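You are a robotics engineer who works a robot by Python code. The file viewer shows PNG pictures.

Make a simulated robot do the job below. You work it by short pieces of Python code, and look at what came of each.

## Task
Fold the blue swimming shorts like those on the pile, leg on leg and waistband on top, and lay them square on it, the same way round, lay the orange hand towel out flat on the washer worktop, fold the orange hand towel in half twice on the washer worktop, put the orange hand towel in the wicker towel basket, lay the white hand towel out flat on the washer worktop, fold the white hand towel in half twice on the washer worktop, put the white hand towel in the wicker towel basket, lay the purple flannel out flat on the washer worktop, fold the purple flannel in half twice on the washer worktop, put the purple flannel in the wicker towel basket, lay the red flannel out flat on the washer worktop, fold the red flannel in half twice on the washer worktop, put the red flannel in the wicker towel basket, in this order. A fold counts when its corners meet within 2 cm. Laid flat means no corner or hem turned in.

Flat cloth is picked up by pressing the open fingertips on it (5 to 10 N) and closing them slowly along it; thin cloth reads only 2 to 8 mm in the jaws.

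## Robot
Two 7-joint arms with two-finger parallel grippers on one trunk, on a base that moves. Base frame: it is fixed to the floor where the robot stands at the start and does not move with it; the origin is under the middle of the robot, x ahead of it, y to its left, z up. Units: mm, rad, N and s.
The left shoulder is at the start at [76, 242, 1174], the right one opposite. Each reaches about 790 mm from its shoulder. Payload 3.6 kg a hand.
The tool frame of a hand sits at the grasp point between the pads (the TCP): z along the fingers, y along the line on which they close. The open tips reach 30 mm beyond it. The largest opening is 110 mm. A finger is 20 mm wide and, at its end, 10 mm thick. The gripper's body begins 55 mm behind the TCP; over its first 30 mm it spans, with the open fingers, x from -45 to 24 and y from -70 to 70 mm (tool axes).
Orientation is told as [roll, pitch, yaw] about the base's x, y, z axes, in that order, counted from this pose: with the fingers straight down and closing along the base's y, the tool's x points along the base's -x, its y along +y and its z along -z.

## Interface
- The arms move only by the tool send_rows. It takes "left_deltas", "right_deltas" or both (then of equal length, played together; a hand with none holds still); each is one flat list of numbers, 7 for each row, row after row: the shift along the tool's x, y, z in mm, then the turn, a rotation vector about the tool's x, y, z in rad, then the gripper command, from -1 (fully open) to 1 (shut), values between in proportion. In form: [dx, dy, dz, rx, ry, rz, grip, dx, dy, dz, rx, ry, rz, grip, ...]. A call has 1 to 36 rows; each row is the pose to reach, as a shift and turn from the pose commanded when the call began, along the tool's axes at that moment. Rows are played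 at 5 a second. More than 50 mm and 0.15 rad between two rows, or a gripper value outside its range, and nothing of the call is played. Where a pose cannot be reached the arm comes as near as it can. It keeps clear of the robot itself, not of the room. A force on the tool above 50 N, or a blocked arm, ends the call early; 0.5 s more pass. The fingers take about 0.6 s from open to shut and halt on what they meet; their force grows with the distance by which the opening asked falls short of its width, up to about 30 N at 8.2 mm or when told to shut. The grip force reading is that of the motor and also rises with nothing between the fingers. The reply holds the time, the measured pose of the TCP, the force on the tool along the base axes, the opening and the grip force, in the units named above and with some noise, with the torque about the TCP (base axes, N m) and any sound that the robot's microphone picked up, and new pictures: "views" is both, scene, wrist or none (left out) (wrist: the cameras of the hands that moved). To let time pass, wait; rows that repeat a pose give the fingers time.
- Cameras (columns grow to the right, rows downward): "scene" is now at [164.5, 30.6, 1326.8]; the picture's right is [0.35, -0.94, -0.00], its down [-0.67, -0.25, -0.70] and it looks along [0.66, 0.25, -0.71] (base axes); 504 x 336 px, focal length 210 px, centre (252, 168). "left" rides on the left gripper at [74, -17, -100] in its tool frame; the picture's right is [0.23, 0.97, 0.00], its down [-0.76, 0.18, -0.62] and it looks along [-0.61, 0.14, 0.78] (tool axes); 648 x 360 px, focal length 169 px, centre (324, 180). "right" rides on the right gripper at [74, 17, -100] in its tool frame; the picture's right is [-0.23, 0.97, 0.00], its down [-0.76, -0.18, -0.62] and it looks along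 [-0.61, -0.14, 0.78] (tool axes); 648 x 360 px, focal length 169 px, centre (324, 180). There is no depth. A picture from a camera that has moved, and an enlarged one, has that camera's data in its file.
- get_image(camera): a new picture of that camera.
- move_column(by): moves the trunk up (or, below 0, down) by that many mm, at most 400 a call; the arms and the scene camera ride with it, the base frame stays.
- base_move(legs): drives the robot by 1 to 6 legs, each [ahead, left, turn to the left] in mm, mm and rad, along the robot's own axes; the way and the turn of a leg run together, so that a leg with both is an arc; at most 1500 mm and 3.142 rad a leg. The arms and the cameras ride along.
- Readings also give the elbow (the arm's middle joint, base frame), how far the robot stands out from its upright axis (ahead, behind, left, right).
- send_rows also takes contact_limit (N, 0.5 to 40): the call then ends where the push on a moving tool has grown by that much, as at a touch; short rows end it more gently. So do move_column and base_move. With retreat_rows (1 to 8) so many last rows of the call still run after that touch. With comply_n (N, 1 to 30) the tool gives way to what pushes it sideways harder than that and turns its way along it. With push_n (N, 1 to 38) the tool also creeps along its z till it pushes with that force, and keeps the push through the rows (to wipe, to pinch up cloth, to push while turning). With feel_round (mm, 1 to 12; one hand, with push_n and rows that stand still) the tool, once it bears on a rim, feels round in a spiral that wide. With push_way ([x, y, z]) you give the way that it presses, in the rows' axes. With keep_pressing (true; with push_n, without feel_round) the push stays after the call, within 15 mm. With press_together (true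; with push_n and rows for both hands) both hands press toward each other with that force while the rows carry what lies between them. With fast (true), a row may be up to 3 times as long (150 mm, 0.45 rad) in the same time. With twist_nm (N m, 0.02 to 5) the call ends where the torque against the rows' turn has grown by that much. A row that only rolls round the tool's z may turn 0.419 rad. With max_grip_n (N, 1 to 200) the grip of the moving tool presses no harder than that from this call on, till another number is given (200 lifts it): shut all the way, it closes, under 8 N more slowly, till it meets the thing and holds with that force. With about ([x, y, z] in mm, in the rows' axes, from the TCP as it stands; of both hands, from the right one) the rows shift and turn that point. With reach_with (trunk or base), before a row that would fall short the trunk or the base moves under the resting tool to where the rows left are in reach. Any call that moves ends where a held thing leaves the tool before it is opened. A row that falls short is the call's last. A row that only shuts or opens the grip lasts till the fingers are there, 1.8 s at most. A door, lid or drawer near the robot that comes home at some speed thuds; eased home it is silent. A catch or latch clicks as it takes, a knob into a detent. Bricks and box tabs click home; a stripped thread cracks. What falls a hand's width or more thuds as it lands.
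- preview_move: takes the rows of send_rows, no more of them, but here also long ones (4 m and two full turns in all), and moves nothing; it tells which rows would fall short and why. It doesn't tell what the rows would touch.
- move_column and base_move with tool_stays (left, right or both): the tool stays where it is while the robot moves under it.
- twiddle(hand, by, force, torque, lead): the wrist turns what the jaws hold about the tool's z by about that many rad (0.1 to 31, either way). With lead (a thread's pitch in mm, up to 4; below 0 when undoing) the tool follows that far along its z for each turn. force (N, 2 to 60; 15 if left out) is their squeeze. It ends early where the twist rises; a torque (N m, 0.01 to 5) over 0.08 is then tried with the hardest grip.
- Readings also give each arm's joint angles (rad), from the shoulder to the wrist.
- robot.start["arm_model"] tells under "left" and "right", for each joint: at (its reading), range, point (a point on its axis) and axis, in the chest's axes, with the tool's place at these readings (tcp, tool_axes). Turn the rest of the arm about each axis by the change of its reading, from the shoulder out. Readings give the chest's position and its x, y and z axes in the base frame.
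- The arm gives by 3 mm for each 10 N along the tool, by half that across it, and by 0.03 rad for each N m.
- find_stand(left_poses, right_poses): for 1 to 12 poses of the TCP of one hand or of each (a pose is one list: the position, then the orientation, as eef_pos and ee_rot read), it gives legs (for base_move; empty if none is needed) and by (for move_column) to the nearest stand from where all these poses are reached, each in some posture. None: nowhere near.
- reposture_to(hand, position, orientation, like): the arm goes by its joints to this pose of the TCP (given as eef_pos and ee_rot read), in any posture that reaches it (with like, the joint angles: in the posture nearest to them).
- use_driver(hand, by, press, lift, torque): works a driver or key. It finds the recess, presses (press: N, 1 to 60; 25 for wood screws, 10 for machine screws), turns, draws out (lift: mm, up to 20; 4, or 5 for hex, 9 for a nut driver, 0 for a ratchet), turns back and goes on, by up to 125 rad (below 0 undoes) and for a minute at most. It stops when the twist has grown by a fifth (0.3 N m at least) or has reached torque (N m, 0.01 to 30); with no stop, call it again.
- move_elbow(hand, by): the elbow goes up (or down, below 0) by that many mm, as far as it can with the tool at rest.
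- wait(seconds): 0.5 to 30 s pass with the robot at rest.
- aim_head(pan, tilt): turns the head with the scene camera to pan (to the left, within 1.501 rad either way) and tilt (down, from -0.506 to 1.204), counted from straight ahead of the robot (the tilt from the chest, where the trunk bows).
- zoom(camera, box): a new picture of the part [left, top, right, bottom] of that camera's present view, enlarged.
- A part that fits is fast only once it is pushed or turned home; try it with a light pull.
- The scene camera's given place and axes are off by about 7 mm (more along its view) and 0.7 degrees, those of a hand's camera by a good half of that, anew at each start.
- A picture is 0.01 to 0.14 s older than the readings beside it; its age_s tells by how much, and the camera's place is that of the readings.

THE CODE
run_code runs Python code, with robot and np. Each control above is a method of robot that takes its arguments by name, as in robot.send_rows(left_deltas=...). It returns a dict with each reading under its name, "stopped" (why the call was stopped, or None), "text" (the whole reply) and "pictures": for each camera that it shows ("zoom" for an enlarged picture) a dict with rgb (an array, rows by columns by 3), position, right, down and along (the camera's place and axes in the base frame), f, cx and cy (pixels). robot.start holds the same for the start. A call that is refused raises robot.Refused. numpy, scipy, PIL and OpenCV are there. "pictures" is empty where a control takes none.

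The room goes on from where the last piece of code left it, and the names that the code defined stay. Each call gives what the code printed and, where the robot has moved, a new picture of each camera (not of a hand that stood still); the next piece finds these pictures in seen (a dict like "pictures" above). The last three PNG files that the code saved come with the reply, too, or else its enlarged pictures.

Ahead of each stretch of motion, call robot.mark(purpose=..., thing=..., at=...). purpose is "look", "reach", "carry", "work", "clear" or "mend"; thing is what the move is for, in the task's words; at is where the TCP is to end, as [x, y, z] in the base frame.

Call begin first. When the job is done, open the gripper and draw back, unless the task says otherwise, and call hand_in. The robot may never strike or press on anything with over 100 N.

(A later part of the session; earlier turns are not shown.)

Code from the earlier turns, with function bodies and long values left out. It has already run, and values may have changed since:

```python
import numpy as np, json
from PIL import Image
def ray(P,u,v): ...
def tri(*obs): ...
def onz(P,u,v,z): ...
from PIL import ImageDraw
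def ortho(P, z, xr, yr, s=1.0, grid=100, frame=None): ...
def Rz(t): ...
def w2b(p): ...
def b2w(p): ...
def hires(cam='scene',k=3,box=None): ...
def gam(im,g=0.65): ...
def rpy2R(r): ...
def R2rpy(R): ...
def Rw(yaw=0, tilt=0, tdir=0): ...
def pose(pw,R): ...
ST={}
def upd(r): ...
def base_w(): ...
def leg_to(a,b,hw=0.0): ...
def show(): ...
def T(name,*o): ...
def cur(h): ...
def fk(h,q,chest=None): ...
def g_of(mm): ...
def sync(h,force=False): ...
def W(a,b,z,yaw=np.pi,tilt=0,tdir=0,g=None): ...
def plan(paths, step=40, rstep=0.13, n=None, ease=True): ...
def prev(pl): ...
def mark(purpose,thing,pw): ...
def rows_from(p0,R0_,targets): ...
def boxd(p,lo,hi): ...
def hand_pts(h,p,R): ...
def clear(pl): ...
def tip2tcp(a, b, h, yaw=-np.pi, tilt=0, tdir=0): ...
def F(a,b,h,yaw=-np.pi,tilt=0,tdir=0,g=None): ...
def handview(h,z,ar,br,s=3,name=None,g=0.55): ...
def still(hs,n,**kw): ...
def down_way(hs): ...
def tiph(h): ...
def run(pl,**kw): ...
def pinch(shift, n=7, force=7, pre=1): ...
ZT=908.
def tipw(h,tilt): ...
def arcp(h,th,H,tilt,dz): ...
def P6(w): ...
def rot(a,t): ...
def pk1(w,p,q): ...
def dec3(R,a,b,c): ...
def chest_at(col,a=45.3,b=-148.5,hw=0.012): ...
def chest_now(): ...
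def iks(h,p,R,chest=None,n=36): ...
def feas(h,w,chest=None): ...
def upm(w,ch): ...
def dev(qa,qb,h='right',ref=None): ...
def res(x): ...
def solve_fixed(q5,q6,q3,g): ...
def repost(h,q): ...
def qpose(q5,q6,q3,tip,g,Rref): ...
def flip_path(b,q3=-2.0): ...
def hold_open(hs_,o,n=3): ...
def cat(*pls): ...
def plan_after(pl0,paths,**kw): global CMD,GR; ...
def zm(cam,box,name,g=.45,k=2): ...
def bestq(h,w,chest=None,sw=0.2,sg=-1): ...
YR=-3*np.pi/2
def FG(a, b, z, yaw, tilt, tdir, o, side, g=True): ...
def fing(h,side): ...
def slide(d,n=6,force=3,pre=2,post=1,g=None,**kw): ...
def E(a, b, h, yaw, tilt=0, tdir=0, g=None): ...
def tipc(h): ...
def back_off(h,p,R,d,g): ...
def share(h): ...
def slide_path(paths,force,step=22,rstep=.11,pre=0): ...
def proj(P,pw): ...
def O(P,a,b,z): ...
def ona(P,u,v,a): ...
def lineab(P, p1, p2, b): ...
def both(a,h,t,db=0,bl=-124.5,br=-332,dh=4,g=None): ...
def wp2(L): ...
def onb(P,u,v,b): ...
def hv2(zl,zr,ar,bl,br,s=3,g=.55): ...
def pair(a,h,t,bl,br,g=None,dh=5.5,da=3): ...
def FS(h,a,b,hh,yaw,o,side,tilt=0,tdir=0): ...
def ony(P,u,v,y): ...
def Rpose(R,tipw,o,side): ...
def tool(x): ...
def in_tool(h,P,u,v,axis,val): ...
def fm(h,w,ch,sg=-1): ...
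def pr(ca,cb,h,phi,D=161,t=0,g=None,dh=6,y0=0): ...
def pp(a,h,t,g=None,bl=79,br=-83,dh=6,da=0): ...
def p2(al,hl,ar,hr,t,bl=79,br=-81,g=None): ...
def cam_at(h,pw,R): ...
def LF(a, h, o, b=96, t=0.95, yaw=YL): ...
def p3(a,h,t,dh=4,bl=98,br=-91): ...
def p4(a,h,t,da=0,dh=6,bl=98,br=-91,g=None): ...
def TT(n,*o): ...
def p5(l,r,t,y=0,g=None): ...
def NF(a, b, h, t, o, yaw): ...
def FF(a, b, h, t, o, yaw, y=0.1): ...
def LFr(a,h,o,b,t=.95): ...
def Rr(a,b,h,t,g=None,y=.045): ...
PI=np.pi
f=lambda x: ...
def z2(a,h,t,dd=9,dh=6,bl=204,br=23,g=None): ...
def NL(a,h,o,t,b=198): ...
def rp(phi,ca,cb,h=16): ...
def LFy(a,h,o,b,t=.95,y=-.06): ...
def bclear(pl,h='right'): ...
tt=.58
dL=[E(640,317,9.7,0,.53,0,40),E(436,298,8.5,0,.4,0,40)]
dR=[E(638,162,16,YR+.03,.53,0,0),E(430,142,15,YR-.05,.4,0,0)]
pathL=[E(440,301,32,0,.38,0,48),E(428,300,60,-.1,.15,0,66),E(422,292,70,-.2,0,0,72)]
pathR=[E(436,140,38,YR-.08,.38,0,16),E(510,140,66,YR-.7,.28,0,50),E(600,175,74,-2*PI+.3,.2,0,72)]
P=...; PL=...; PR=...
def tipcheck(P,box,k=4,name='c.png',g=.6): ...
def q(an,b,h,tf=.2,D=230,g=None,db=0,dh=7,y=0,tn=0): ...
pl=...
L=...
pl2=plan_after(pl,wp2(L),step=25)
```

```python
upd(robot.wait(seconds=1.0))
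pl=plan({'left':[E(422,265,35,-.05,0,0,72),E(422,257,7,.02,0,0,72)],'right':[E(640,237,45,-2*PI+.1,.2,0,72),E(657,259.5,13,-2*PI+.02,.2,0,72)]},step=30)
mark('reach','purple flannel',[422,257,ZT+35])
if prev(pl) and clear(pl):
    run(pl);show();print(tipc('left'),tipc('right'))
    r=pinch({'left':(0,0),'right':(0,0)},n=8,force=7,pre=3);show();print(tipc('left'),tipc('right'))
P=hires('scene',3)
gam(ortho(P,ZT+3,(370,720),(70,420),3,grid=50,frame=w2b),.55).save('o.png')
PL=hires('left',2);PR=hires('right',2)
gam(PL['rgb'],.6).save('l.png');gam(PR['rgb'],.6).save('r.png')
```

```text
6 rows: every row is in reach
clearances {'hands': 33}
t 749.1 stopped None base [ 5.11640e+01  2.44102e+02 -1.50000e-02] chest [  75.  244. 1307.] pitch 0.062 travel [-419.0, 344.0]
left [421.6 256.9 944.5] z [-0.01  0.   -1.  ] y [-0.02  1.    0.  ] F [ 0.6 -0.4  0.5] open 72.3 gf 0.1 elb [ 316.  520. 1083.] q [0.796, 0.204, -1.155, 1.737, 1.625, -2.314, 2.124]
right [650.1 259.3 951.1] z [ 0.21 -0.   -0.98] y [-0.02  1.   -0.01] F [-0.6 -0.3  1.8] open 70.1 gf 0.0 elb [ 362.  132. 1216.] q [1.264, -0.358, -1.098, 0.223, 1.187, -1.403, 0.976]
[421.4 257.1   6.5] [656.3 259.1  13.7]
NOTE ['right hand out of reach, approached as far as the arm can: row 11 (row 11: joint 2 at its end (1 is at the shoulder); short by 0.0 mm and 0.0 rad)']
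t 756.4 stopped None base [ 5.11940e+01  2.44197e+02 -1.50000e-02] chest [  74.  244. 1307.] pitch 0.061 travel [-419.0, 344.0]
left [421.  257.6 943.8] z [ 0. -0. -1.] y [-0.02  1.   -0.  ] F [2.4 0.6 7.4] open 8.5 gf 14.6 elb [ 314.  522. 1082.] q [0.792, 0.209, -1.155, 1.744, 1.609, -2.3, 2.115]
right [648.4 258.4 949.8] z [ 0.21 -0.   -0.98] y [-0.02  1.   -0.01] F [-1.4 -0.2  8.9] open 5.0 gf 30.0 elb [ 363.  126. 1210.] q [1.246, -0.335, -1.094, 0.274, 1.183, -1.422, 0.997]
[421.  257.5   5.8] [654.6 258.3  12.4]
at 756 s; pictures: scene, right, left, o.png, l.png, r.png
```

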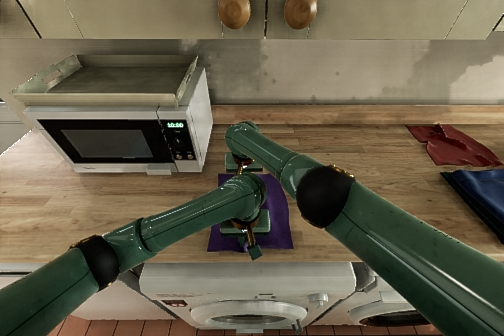

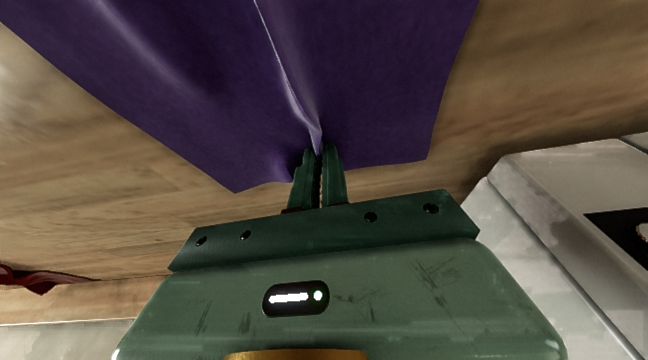

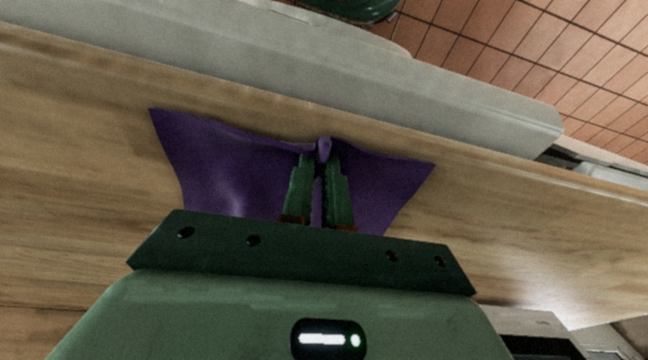

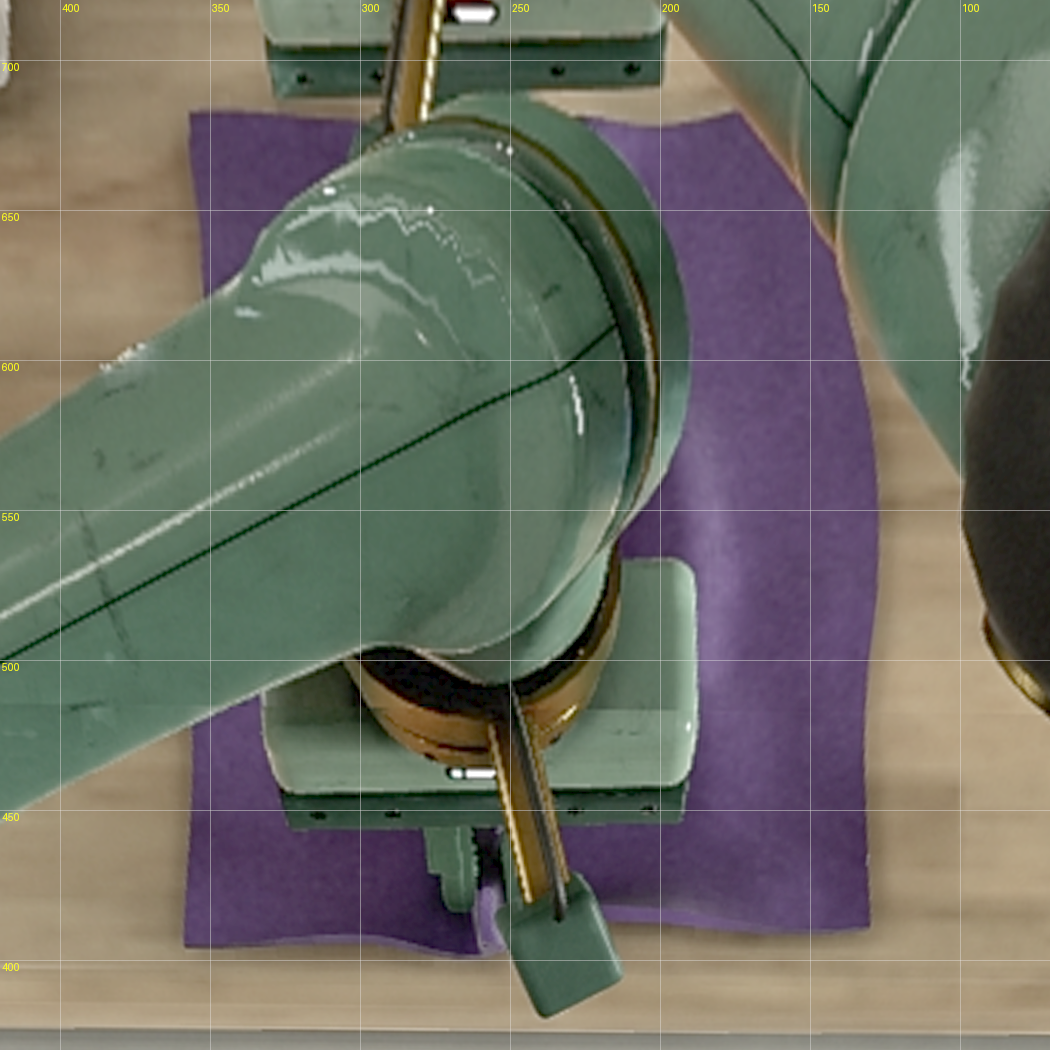

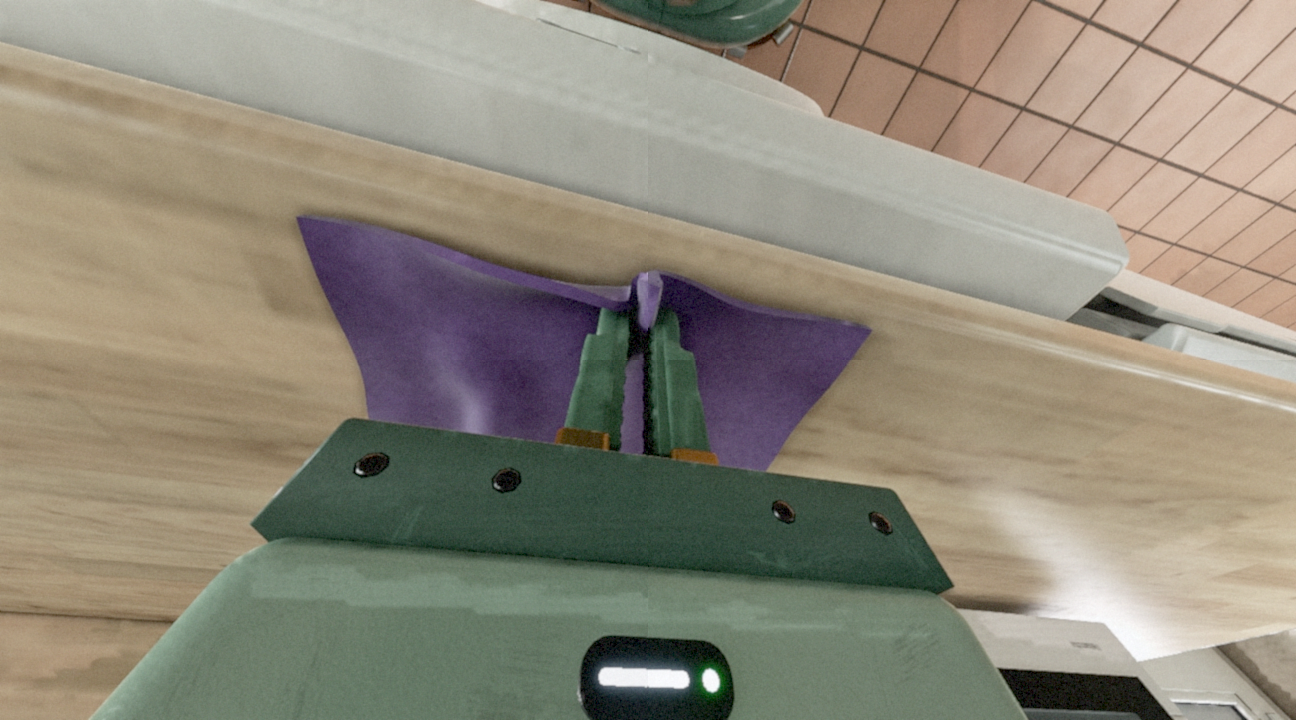

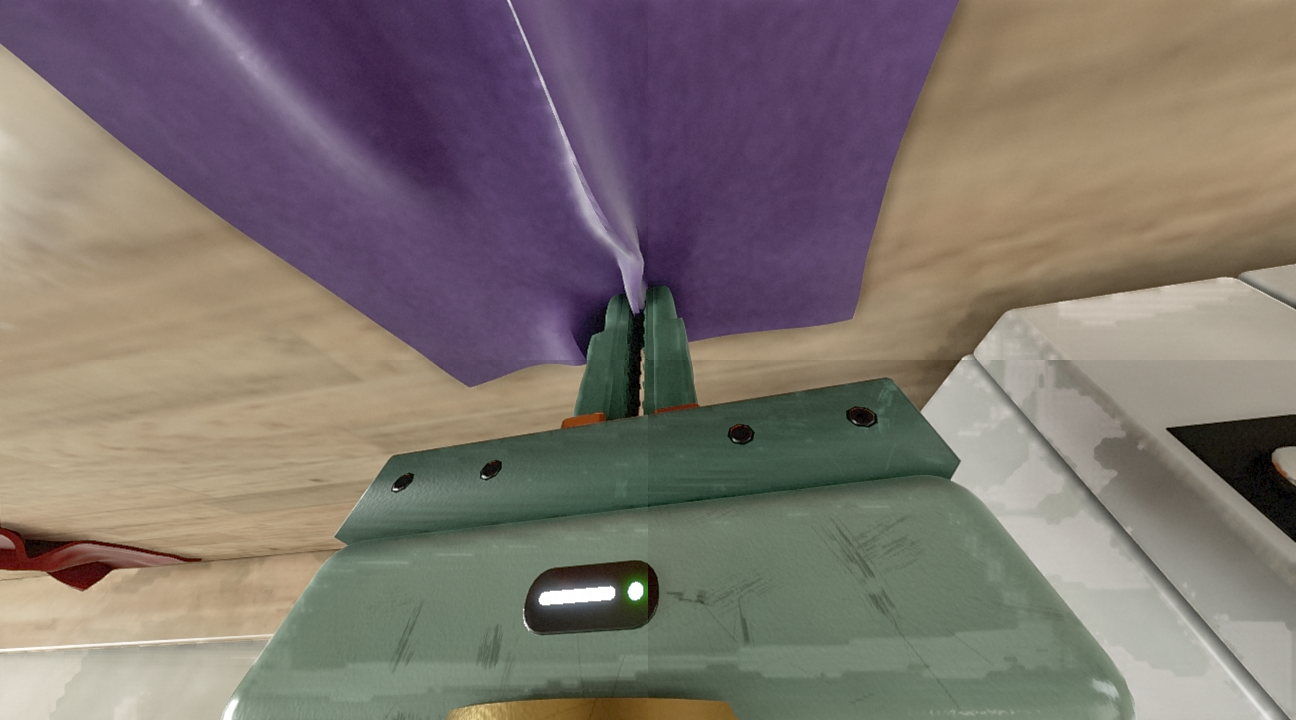

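```python
for z in (6,9,12):
    print(z,'NL',b2w(onz(PL,872,329,ZT+z)).round(1),'NR',b2w(onz(PL,297,217,ZT+z)).round(1),'FR',b2w(onz(PR,470,386,ZT+z)).round(1),'FL',b2w(onz(PR,853,319,ZT+z)).round(1))
print('fingers',in_tool('left',PL,640,305,2,30)[1],in_tool('right',PR,636,292,2,30)[1])
zm('left',[270,115,378,175],'l.png',.5,2);zm('right',[270,110,378,185],'r.png',.5,2)
```

```text
6 NL [405.4 358.1 914. ] NR [414.5 122.6 914. ] FR [694.1 144.4 914. ] FL [691.3 354.4 914. ]
9 NL [404.2 355.3 917. ] NR [413.  125.3 917. ] FR [690.6 147.6 917. ] FL [687.9 352.3 917. ]
12 NL [402.8 352.6 920. ] NR [411.4 128.  920. ] FR [687.1 150.9 920. ] FL [684.5 350.3 920. ]
fingers [419.4 252.9   5.8] [646.1 254.8  10.7]
at 756 s; pictures: l.png, r.png
```

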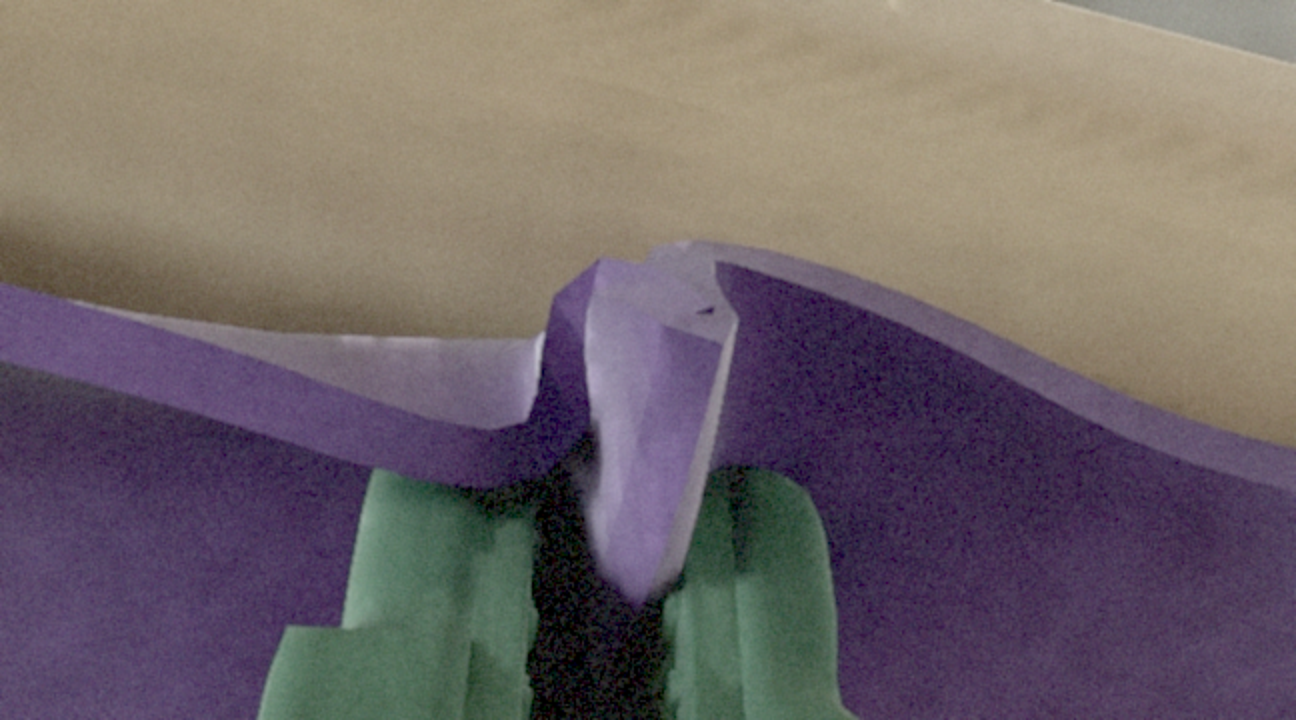

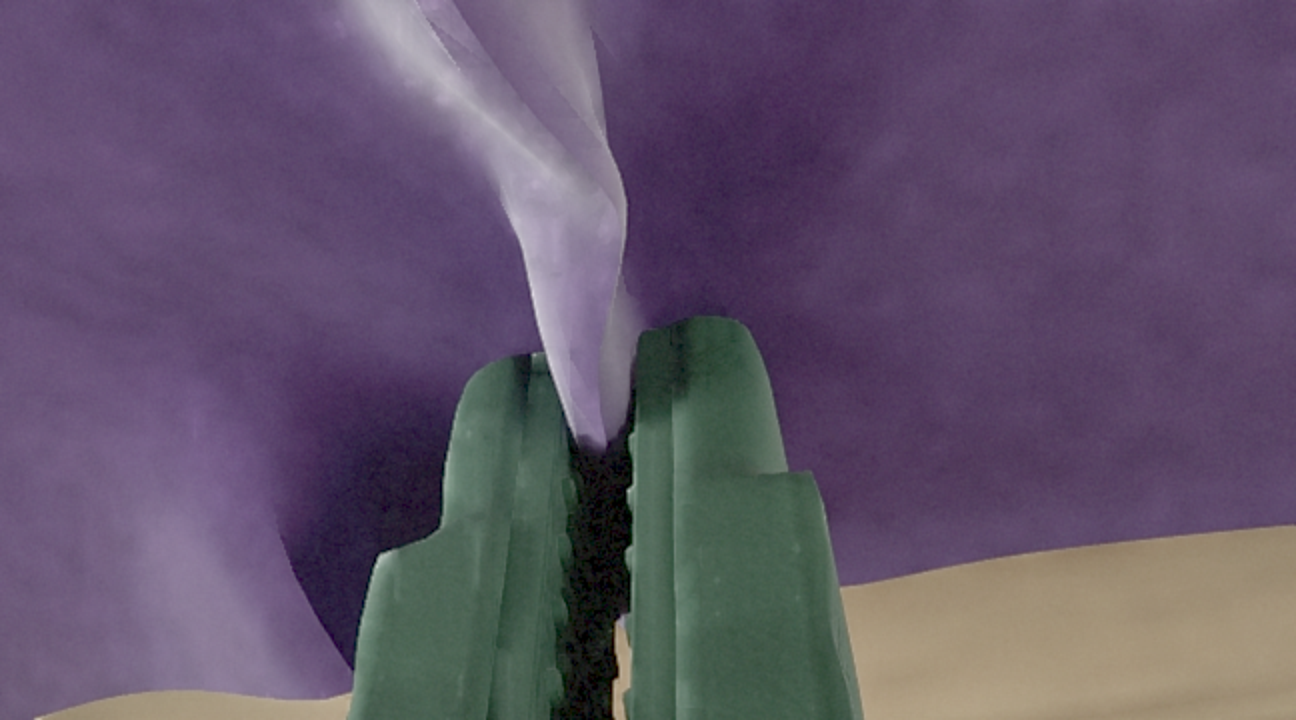

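```python
sync('left',True)
lp=fing('left',1);print(lp-[0,0,ZT])
def LP(t,o,dz=0): return FG(lp[0],lp[1],lp[2]+10*np.sin(t)+dz,.02,t,-PI/2,o,1)
pl=plan({'left':[LP(.13,9),LP(.13,26)]},step=8,rstep=.07)
pl['left']=[(p,R,1.0 if i<2 else g) for i,(p,R,g) in enumerate(pl['left'])]
pl=plan({'left':[dict(LP(.13,8.5),g=1.0)]},n=2);pl=cat(pl,{'left':[(w2b(LP(.13,o)['p']),Rw(.02,.13,-PI/2),g_of(o)) for o in (15,21,27)]})
mark('mend','purple flannel',[421,250,ZT+37])
if prev(pl):
    run(pl);show();print(fing('left',1)-[0,0,ZT],fing('left',-1)-[0,0,ZT])
    P=hires('scene',3)
    gam(ortho(P,ZT+3,(370,720),(70,420),3,grid=50,frame=w2b),.55).save('o.png')
    PL=hires('left',2);zm('left',[216,95,432,195],'l.png',.5,2)
```

```text
[421.  261.8   5.8]
5 rows: every row is in reach
t 757.7 stopped None base [ 5.11940e+01  2.44197e+02 -1.50000e-02] chest [  75.  244. 1307.] pitch 0.061 travel [-419.0, 344.0]
left [421.3 252.3 945.2] z [-0.   -0.12 -0.99] y [-0.02  0.99 -0.12] F [0.4 0.9 3.2] open 26.9 gf 0.6 elb [ 301.  531. 1072.] q [0.731, 0.237, -1.08, 1.784, 1.532, -2.175, 1.988]
right [648.5 258.7 949.7] z [ 0.2  -0.   -0.98] y [-0.02  1.   -0.01] F [-1.9 -0.4  8.6] open 5.0 gf 30.4 elb [ 361.  138. 1219.] q [1.272, -0.377, -1.115, 0.175, 1.21, -1.375, 0.941]
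[421.  262.    5.8] [421.5 235.3   9.1]
at 758 s; pictures: scene, left, o.png, l.png
```

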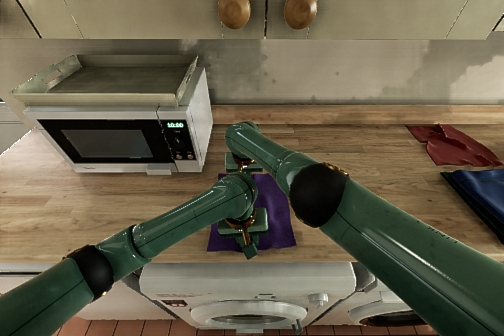

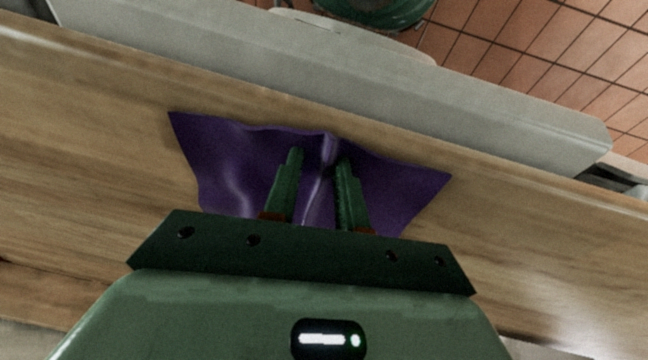

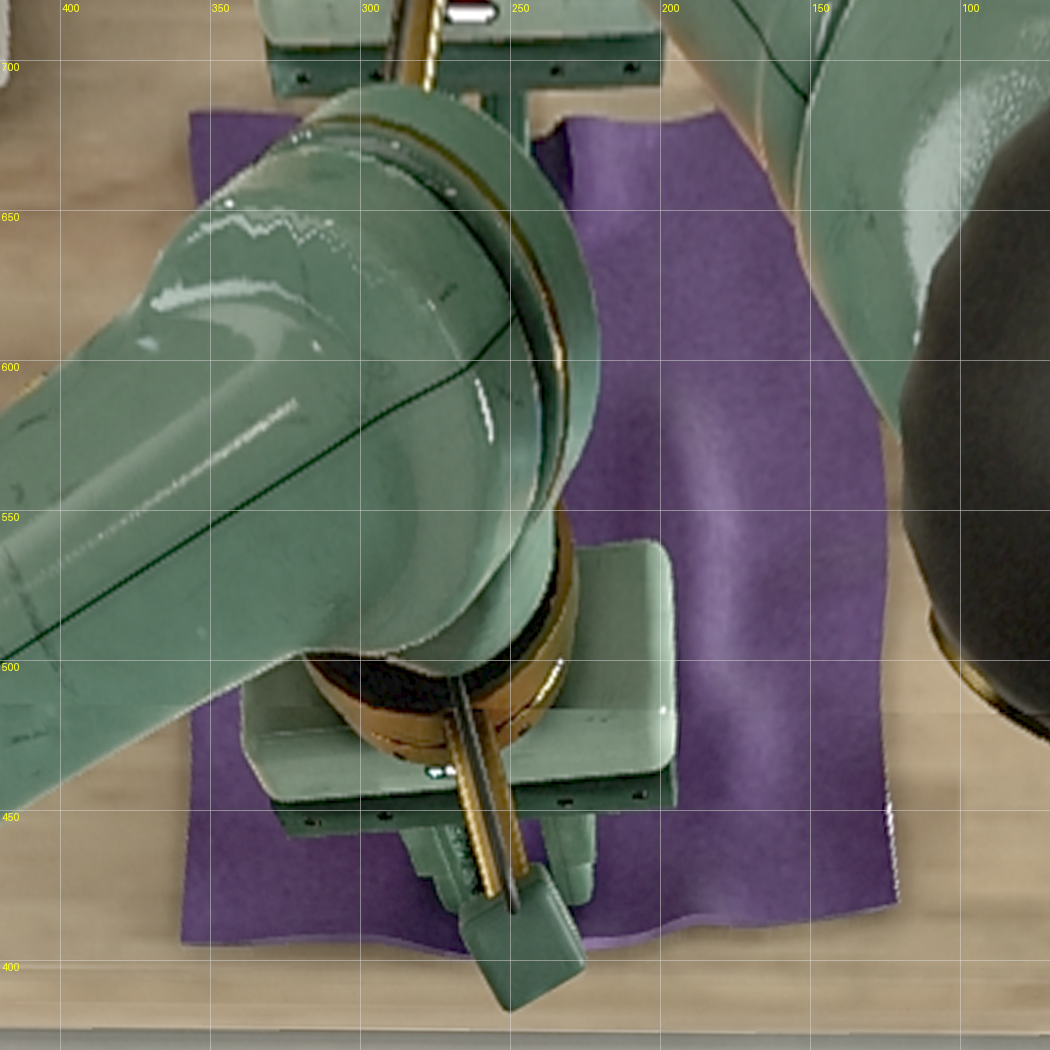

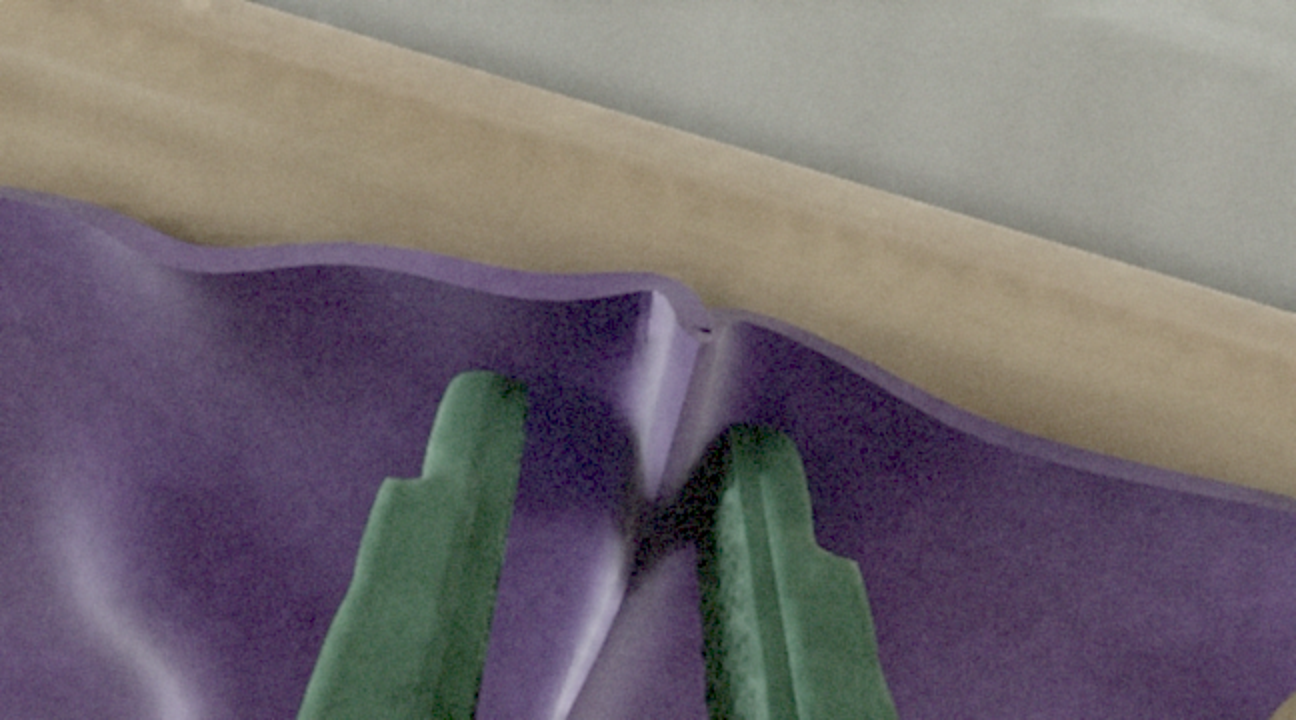

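```python
print(tipc('left'),tipc('right'),f(fing('left',1)),f(fing('left',-1)))
```

```text
[421.3 248.6   7.4] [654.7 258.6  12.3] [421.  262.    5.8] [421.5 235.3   9.1]
at 758 s; pictures: none, as the robot has not moved
```

```python
P=hires('scene',3)
gam(ortho(P,ZT+3,(370,720),(80,400),s=2.5,grid=50,frame=w2b),.55).save('a.png')
PL=hires('left',3)
gam(PL['rgb'],.55).save('b.png')
```

```text
at 758 s; pictures: a.png, b.png
```

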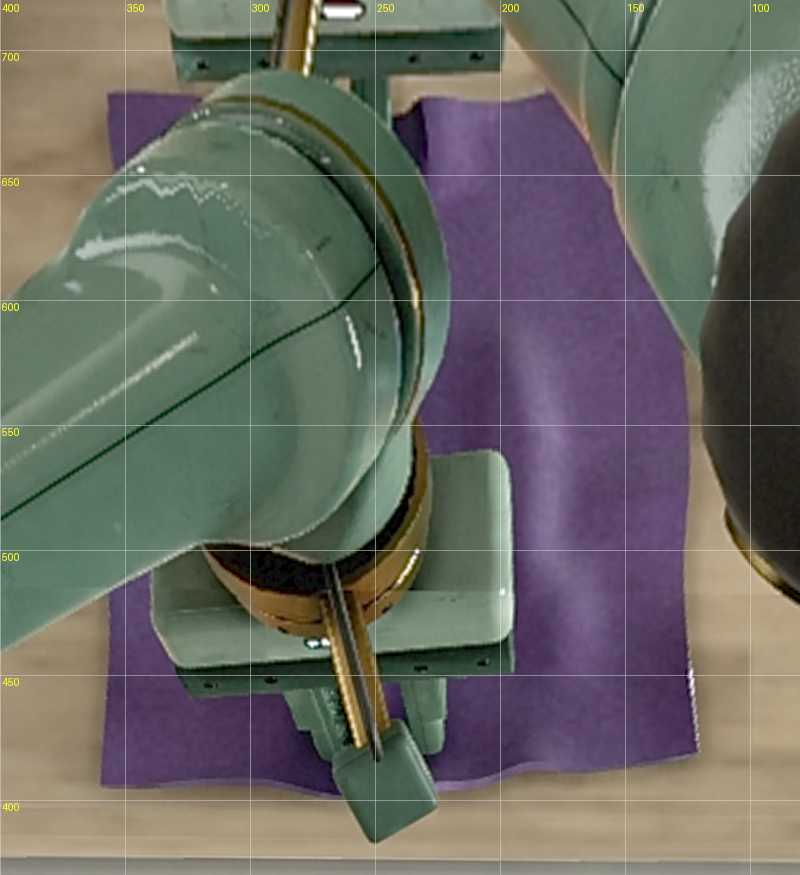

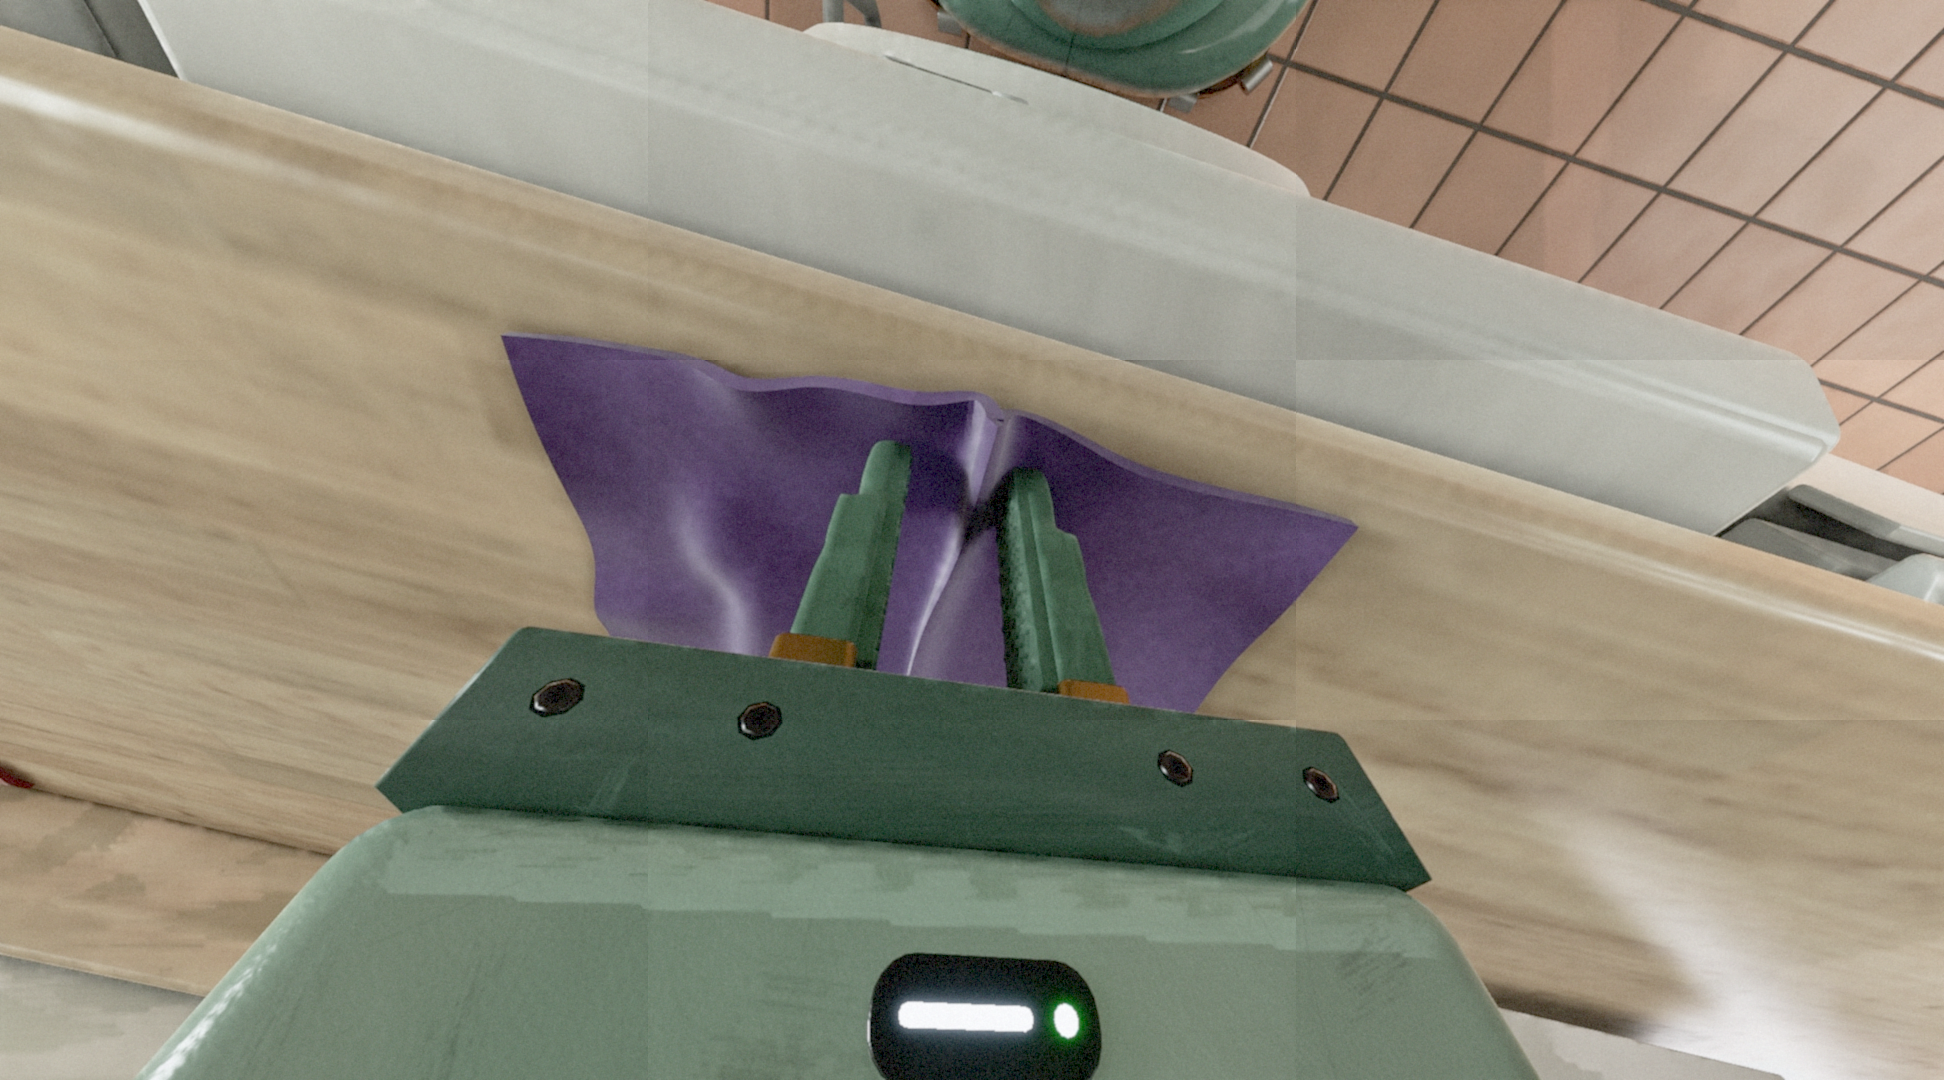

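```python
mark('mend','purple flannel',[421,259,ZT+35])
pl=plan({'left':[LP(.12,32),LP(0,32,-.5)]},step=10,rstep=.06)
prev(pl);
o=32
p,R,g=pl['left'][-1]
rows=[(p,R,g)]*3
os=[26,20,14,0,0]
for x in os:
    rows.append((p+w2b([0,11,0])*min(1,(o-x)/(o-5)),R,g_of(x)))
run(pl)
print(f(fing('left',1)),f(fing('left',-1)),b2w(ST['left_ft_force']).round(1))
run({'left':rows},push_n=7,push_way=down_way(['left']))
show();print(tipc('left'))
P=hires('scene',3)
gam(ortho(P,ZT+3,(370,720),(80,400),s=2.5,grid=50,frame=w2b),.55).save('a.png')
PL=hires('left',2)
gam(PL['rgb'],.55).save('b.png')
```

```text
4 rows: every row is in reach
[421. 261.   5.] [421.5 229.    5. ] [0.8 0.2 6. ]
t 761.5 stopped None base [ 5.11940e+01  2.44197e+02 -1.50000e-02] chest [  74.  244. 1306.] pitch 0.061 travel [-419.0, 344.0]
left [421.1 255.3 943.1] z [-0.  0. -1.] y [-0.02  1.    0.  ] F [ 0.3 -0.4  9.2] open 7.2 gf 14.5 elb [ 271.  486. 1045.] q [0.593, 0.084, -0.915, 1.733, 1.566, -2.597, 2.126]
right [648.8 258.6 950.1] z [ 0.21 -0.   -0.98] y [-0.02  1.   -0.01] F [-0.2  0.2  7.2] open 5.0 gf 30.4 elb [ 361.  138. 1219.] q [1.269, -0.377, -1.063, 0.178, 1.159, -1.382, 0.941]
[421.  255.4   5.1]
at 761 s; pictures: scene, left, a.png, b.png
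```

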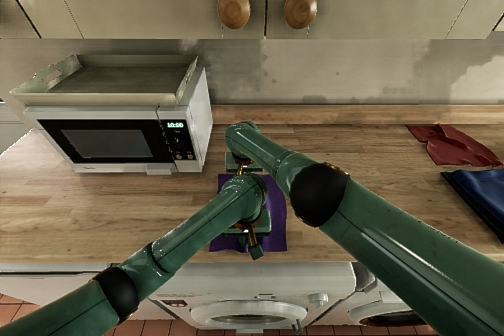

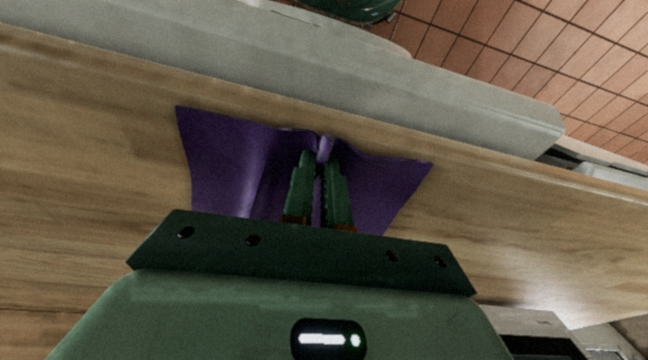

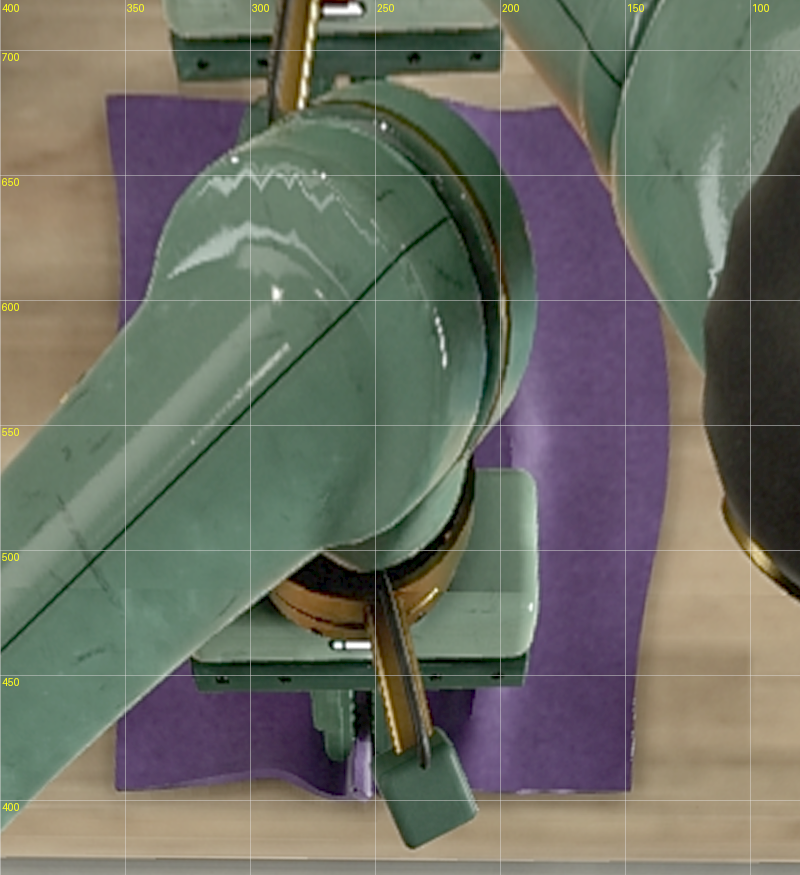

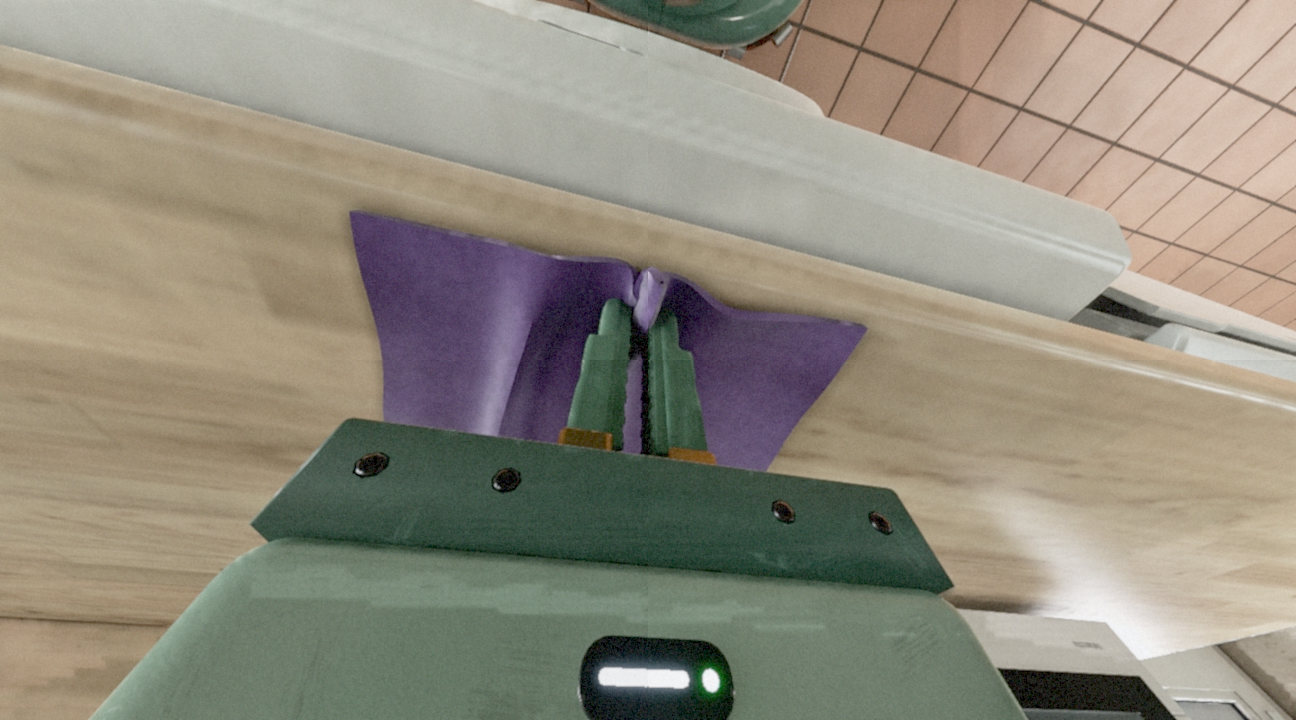

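```python
for n,(u,v) in dict(NR=(350,211),NL=(867,326)).items():
    print(n,in_tool('left',PL,u,v,2,30.))
gam(ortho(PL,ZT+10,(370,560),(120,380),s=4,grid=50,frame=w2b),.55).save('a.png')
Z=zm('left',[280,110,370,190],'b.png',g=.55,k=2)
r=upd(robot.wait(seconds=.5)) if False else None
print(ST['left_opening'],ST['left_finger_force'])
```

```text
NR (array([  15.5, -115.5,   30. ]), array([407.6, 139.7,   4.7]))
NL (array([14.4, 97.6, 30. ]), array([404.9, 352.8,   5.5]))
7.2 14.5
at 761 s; pictures: a.png, b.png
```

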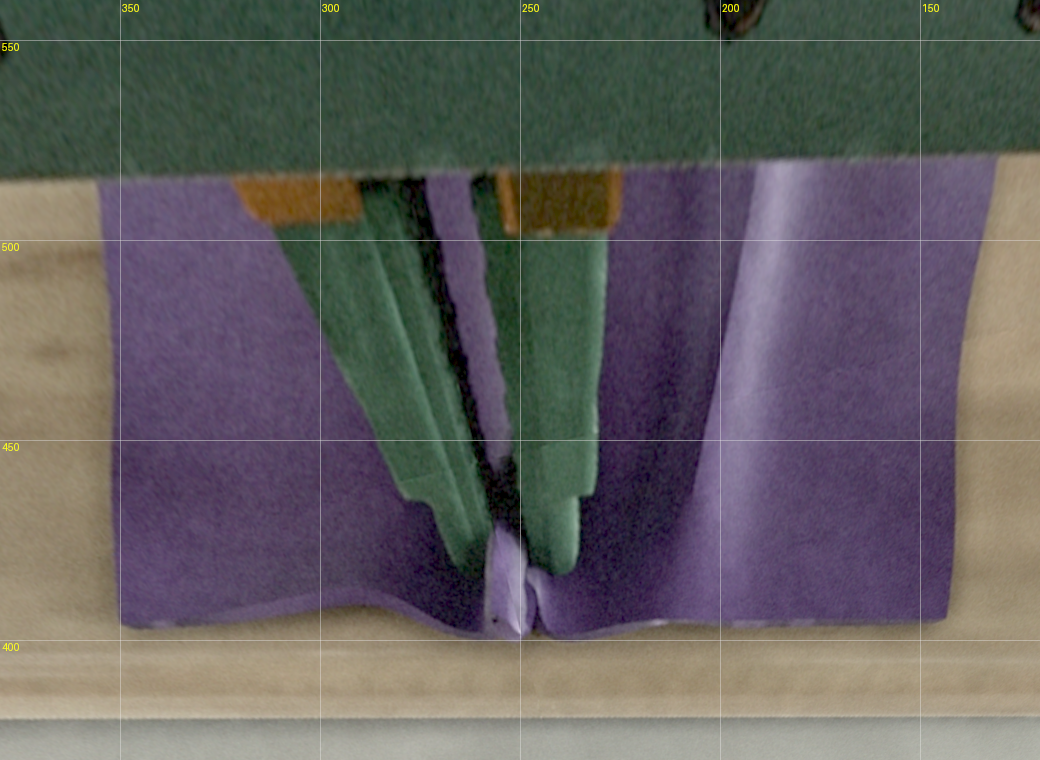

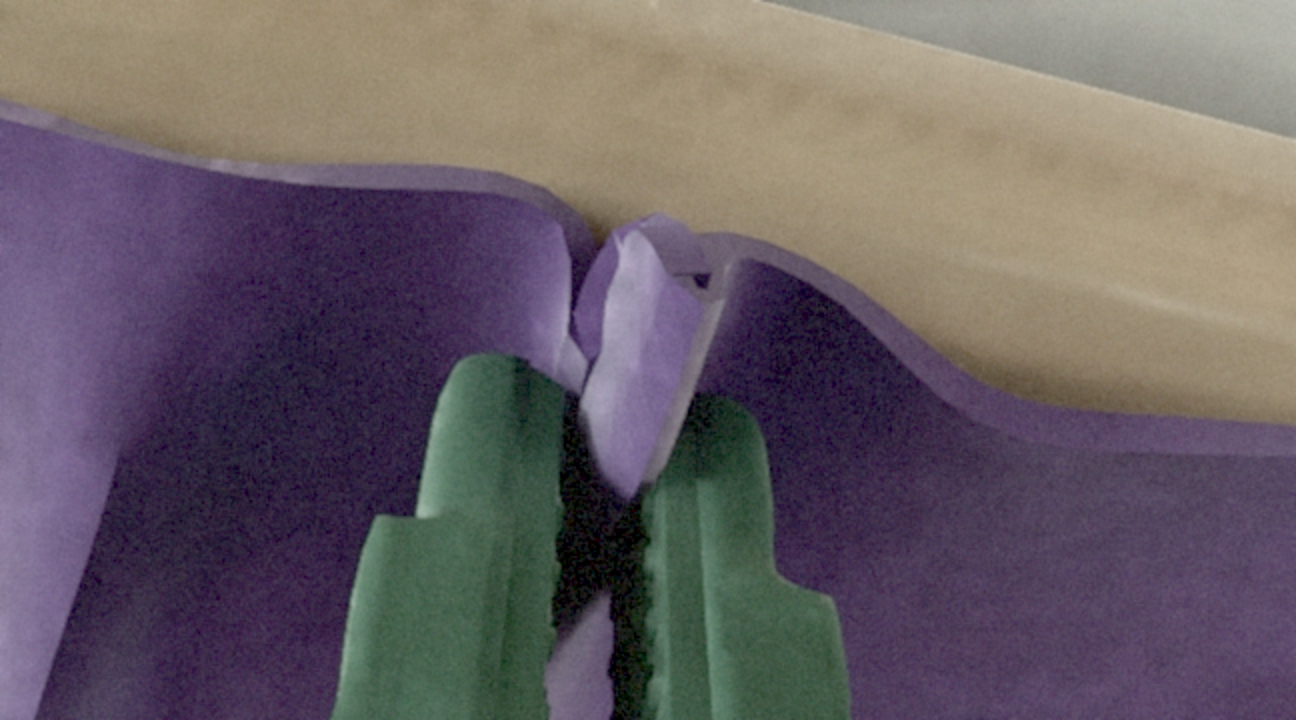

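```python
def q2(an,b,h,tf=.2,roll=0,D=235,g=None,db=2,dh=7,y=0):
    return E(an,b,h,y,roll,PI/2,g),E(an+D,b+db,h+dh,-2*PI+y,np.hypot(tf,roll),np.arctan2(roll,tf),g)
up=[q2(420,256,40,.2,y=.02,D=234),q2(396,275,105,.23,y=.01),q2(370,300,150,.25)]
dn=[q2(370,285,130,.25,.05),q2(370,250,112,.23,.15),q2(370,195,70,.2,.3),q2(370,150,17,.2,.42)]
pl=plan(wp2(up),step=35);prev(pl);clear(pl)
pl2=plan_after(pl,wp2(dn),step=22);prev(pl2);clear(pl2)
```

```text
7 rows: every row is in reach
clearances {('right', 'knobs'): 53, 'hands': 46}
19 rows: every row is in reach
clearances {('right', 'knobs'): 53, 'hands': 46}
at 761 s; pictures: scene
```

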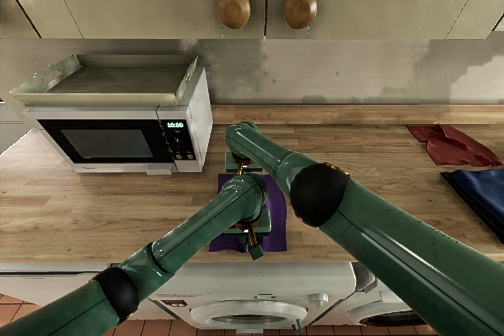

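```python
mark('work','purple flannel',[370,150,ZT+47])
run(pl);show()
P=hires('scene',3);gam(P['rgb'][300:900,450:1100],.55).resize((1300,1200),Image.BICUBIC).save('a.png')
PL=hires('left',2);gam(PL['rgb'],.55).save('b.png')
PR=hires('right',2);gam(PR['rgb'],.55).save('c.png')
```

```text
t 763.3 stopped None base [ 5.11640e+01  2.44102e+02 -1.50000e-02] chest [  76.  244. 1306.] pitch 0.063 travel [-419.0, 344.0]
left [ 371.   301.7 1085.3] z [ 0. -0. -1.] y [-0.  1. -0.] F [ 1.6 -0.1  0.2] open 6.8 gf 13.7 elb [ 379.  584. 1207.] q [1.276, 0.421, -1.323, 2.182, 2.197, -2.307, 2.553]
right [ 600.4  301.6 1091.8] z [ 0.24 -0.   -0.97] y [-0.01  1.   -0.  ] F [-1.  -0.1  0.5] open 4.8 gf 29.9 elb [ 377.   85. 1204.] q [1.236, -0.204, -0.949, 1.026, 1.4, -2.182, 1.672]
at 766 s; pictures: scene, right, left, a.png, b.png, c.png
```

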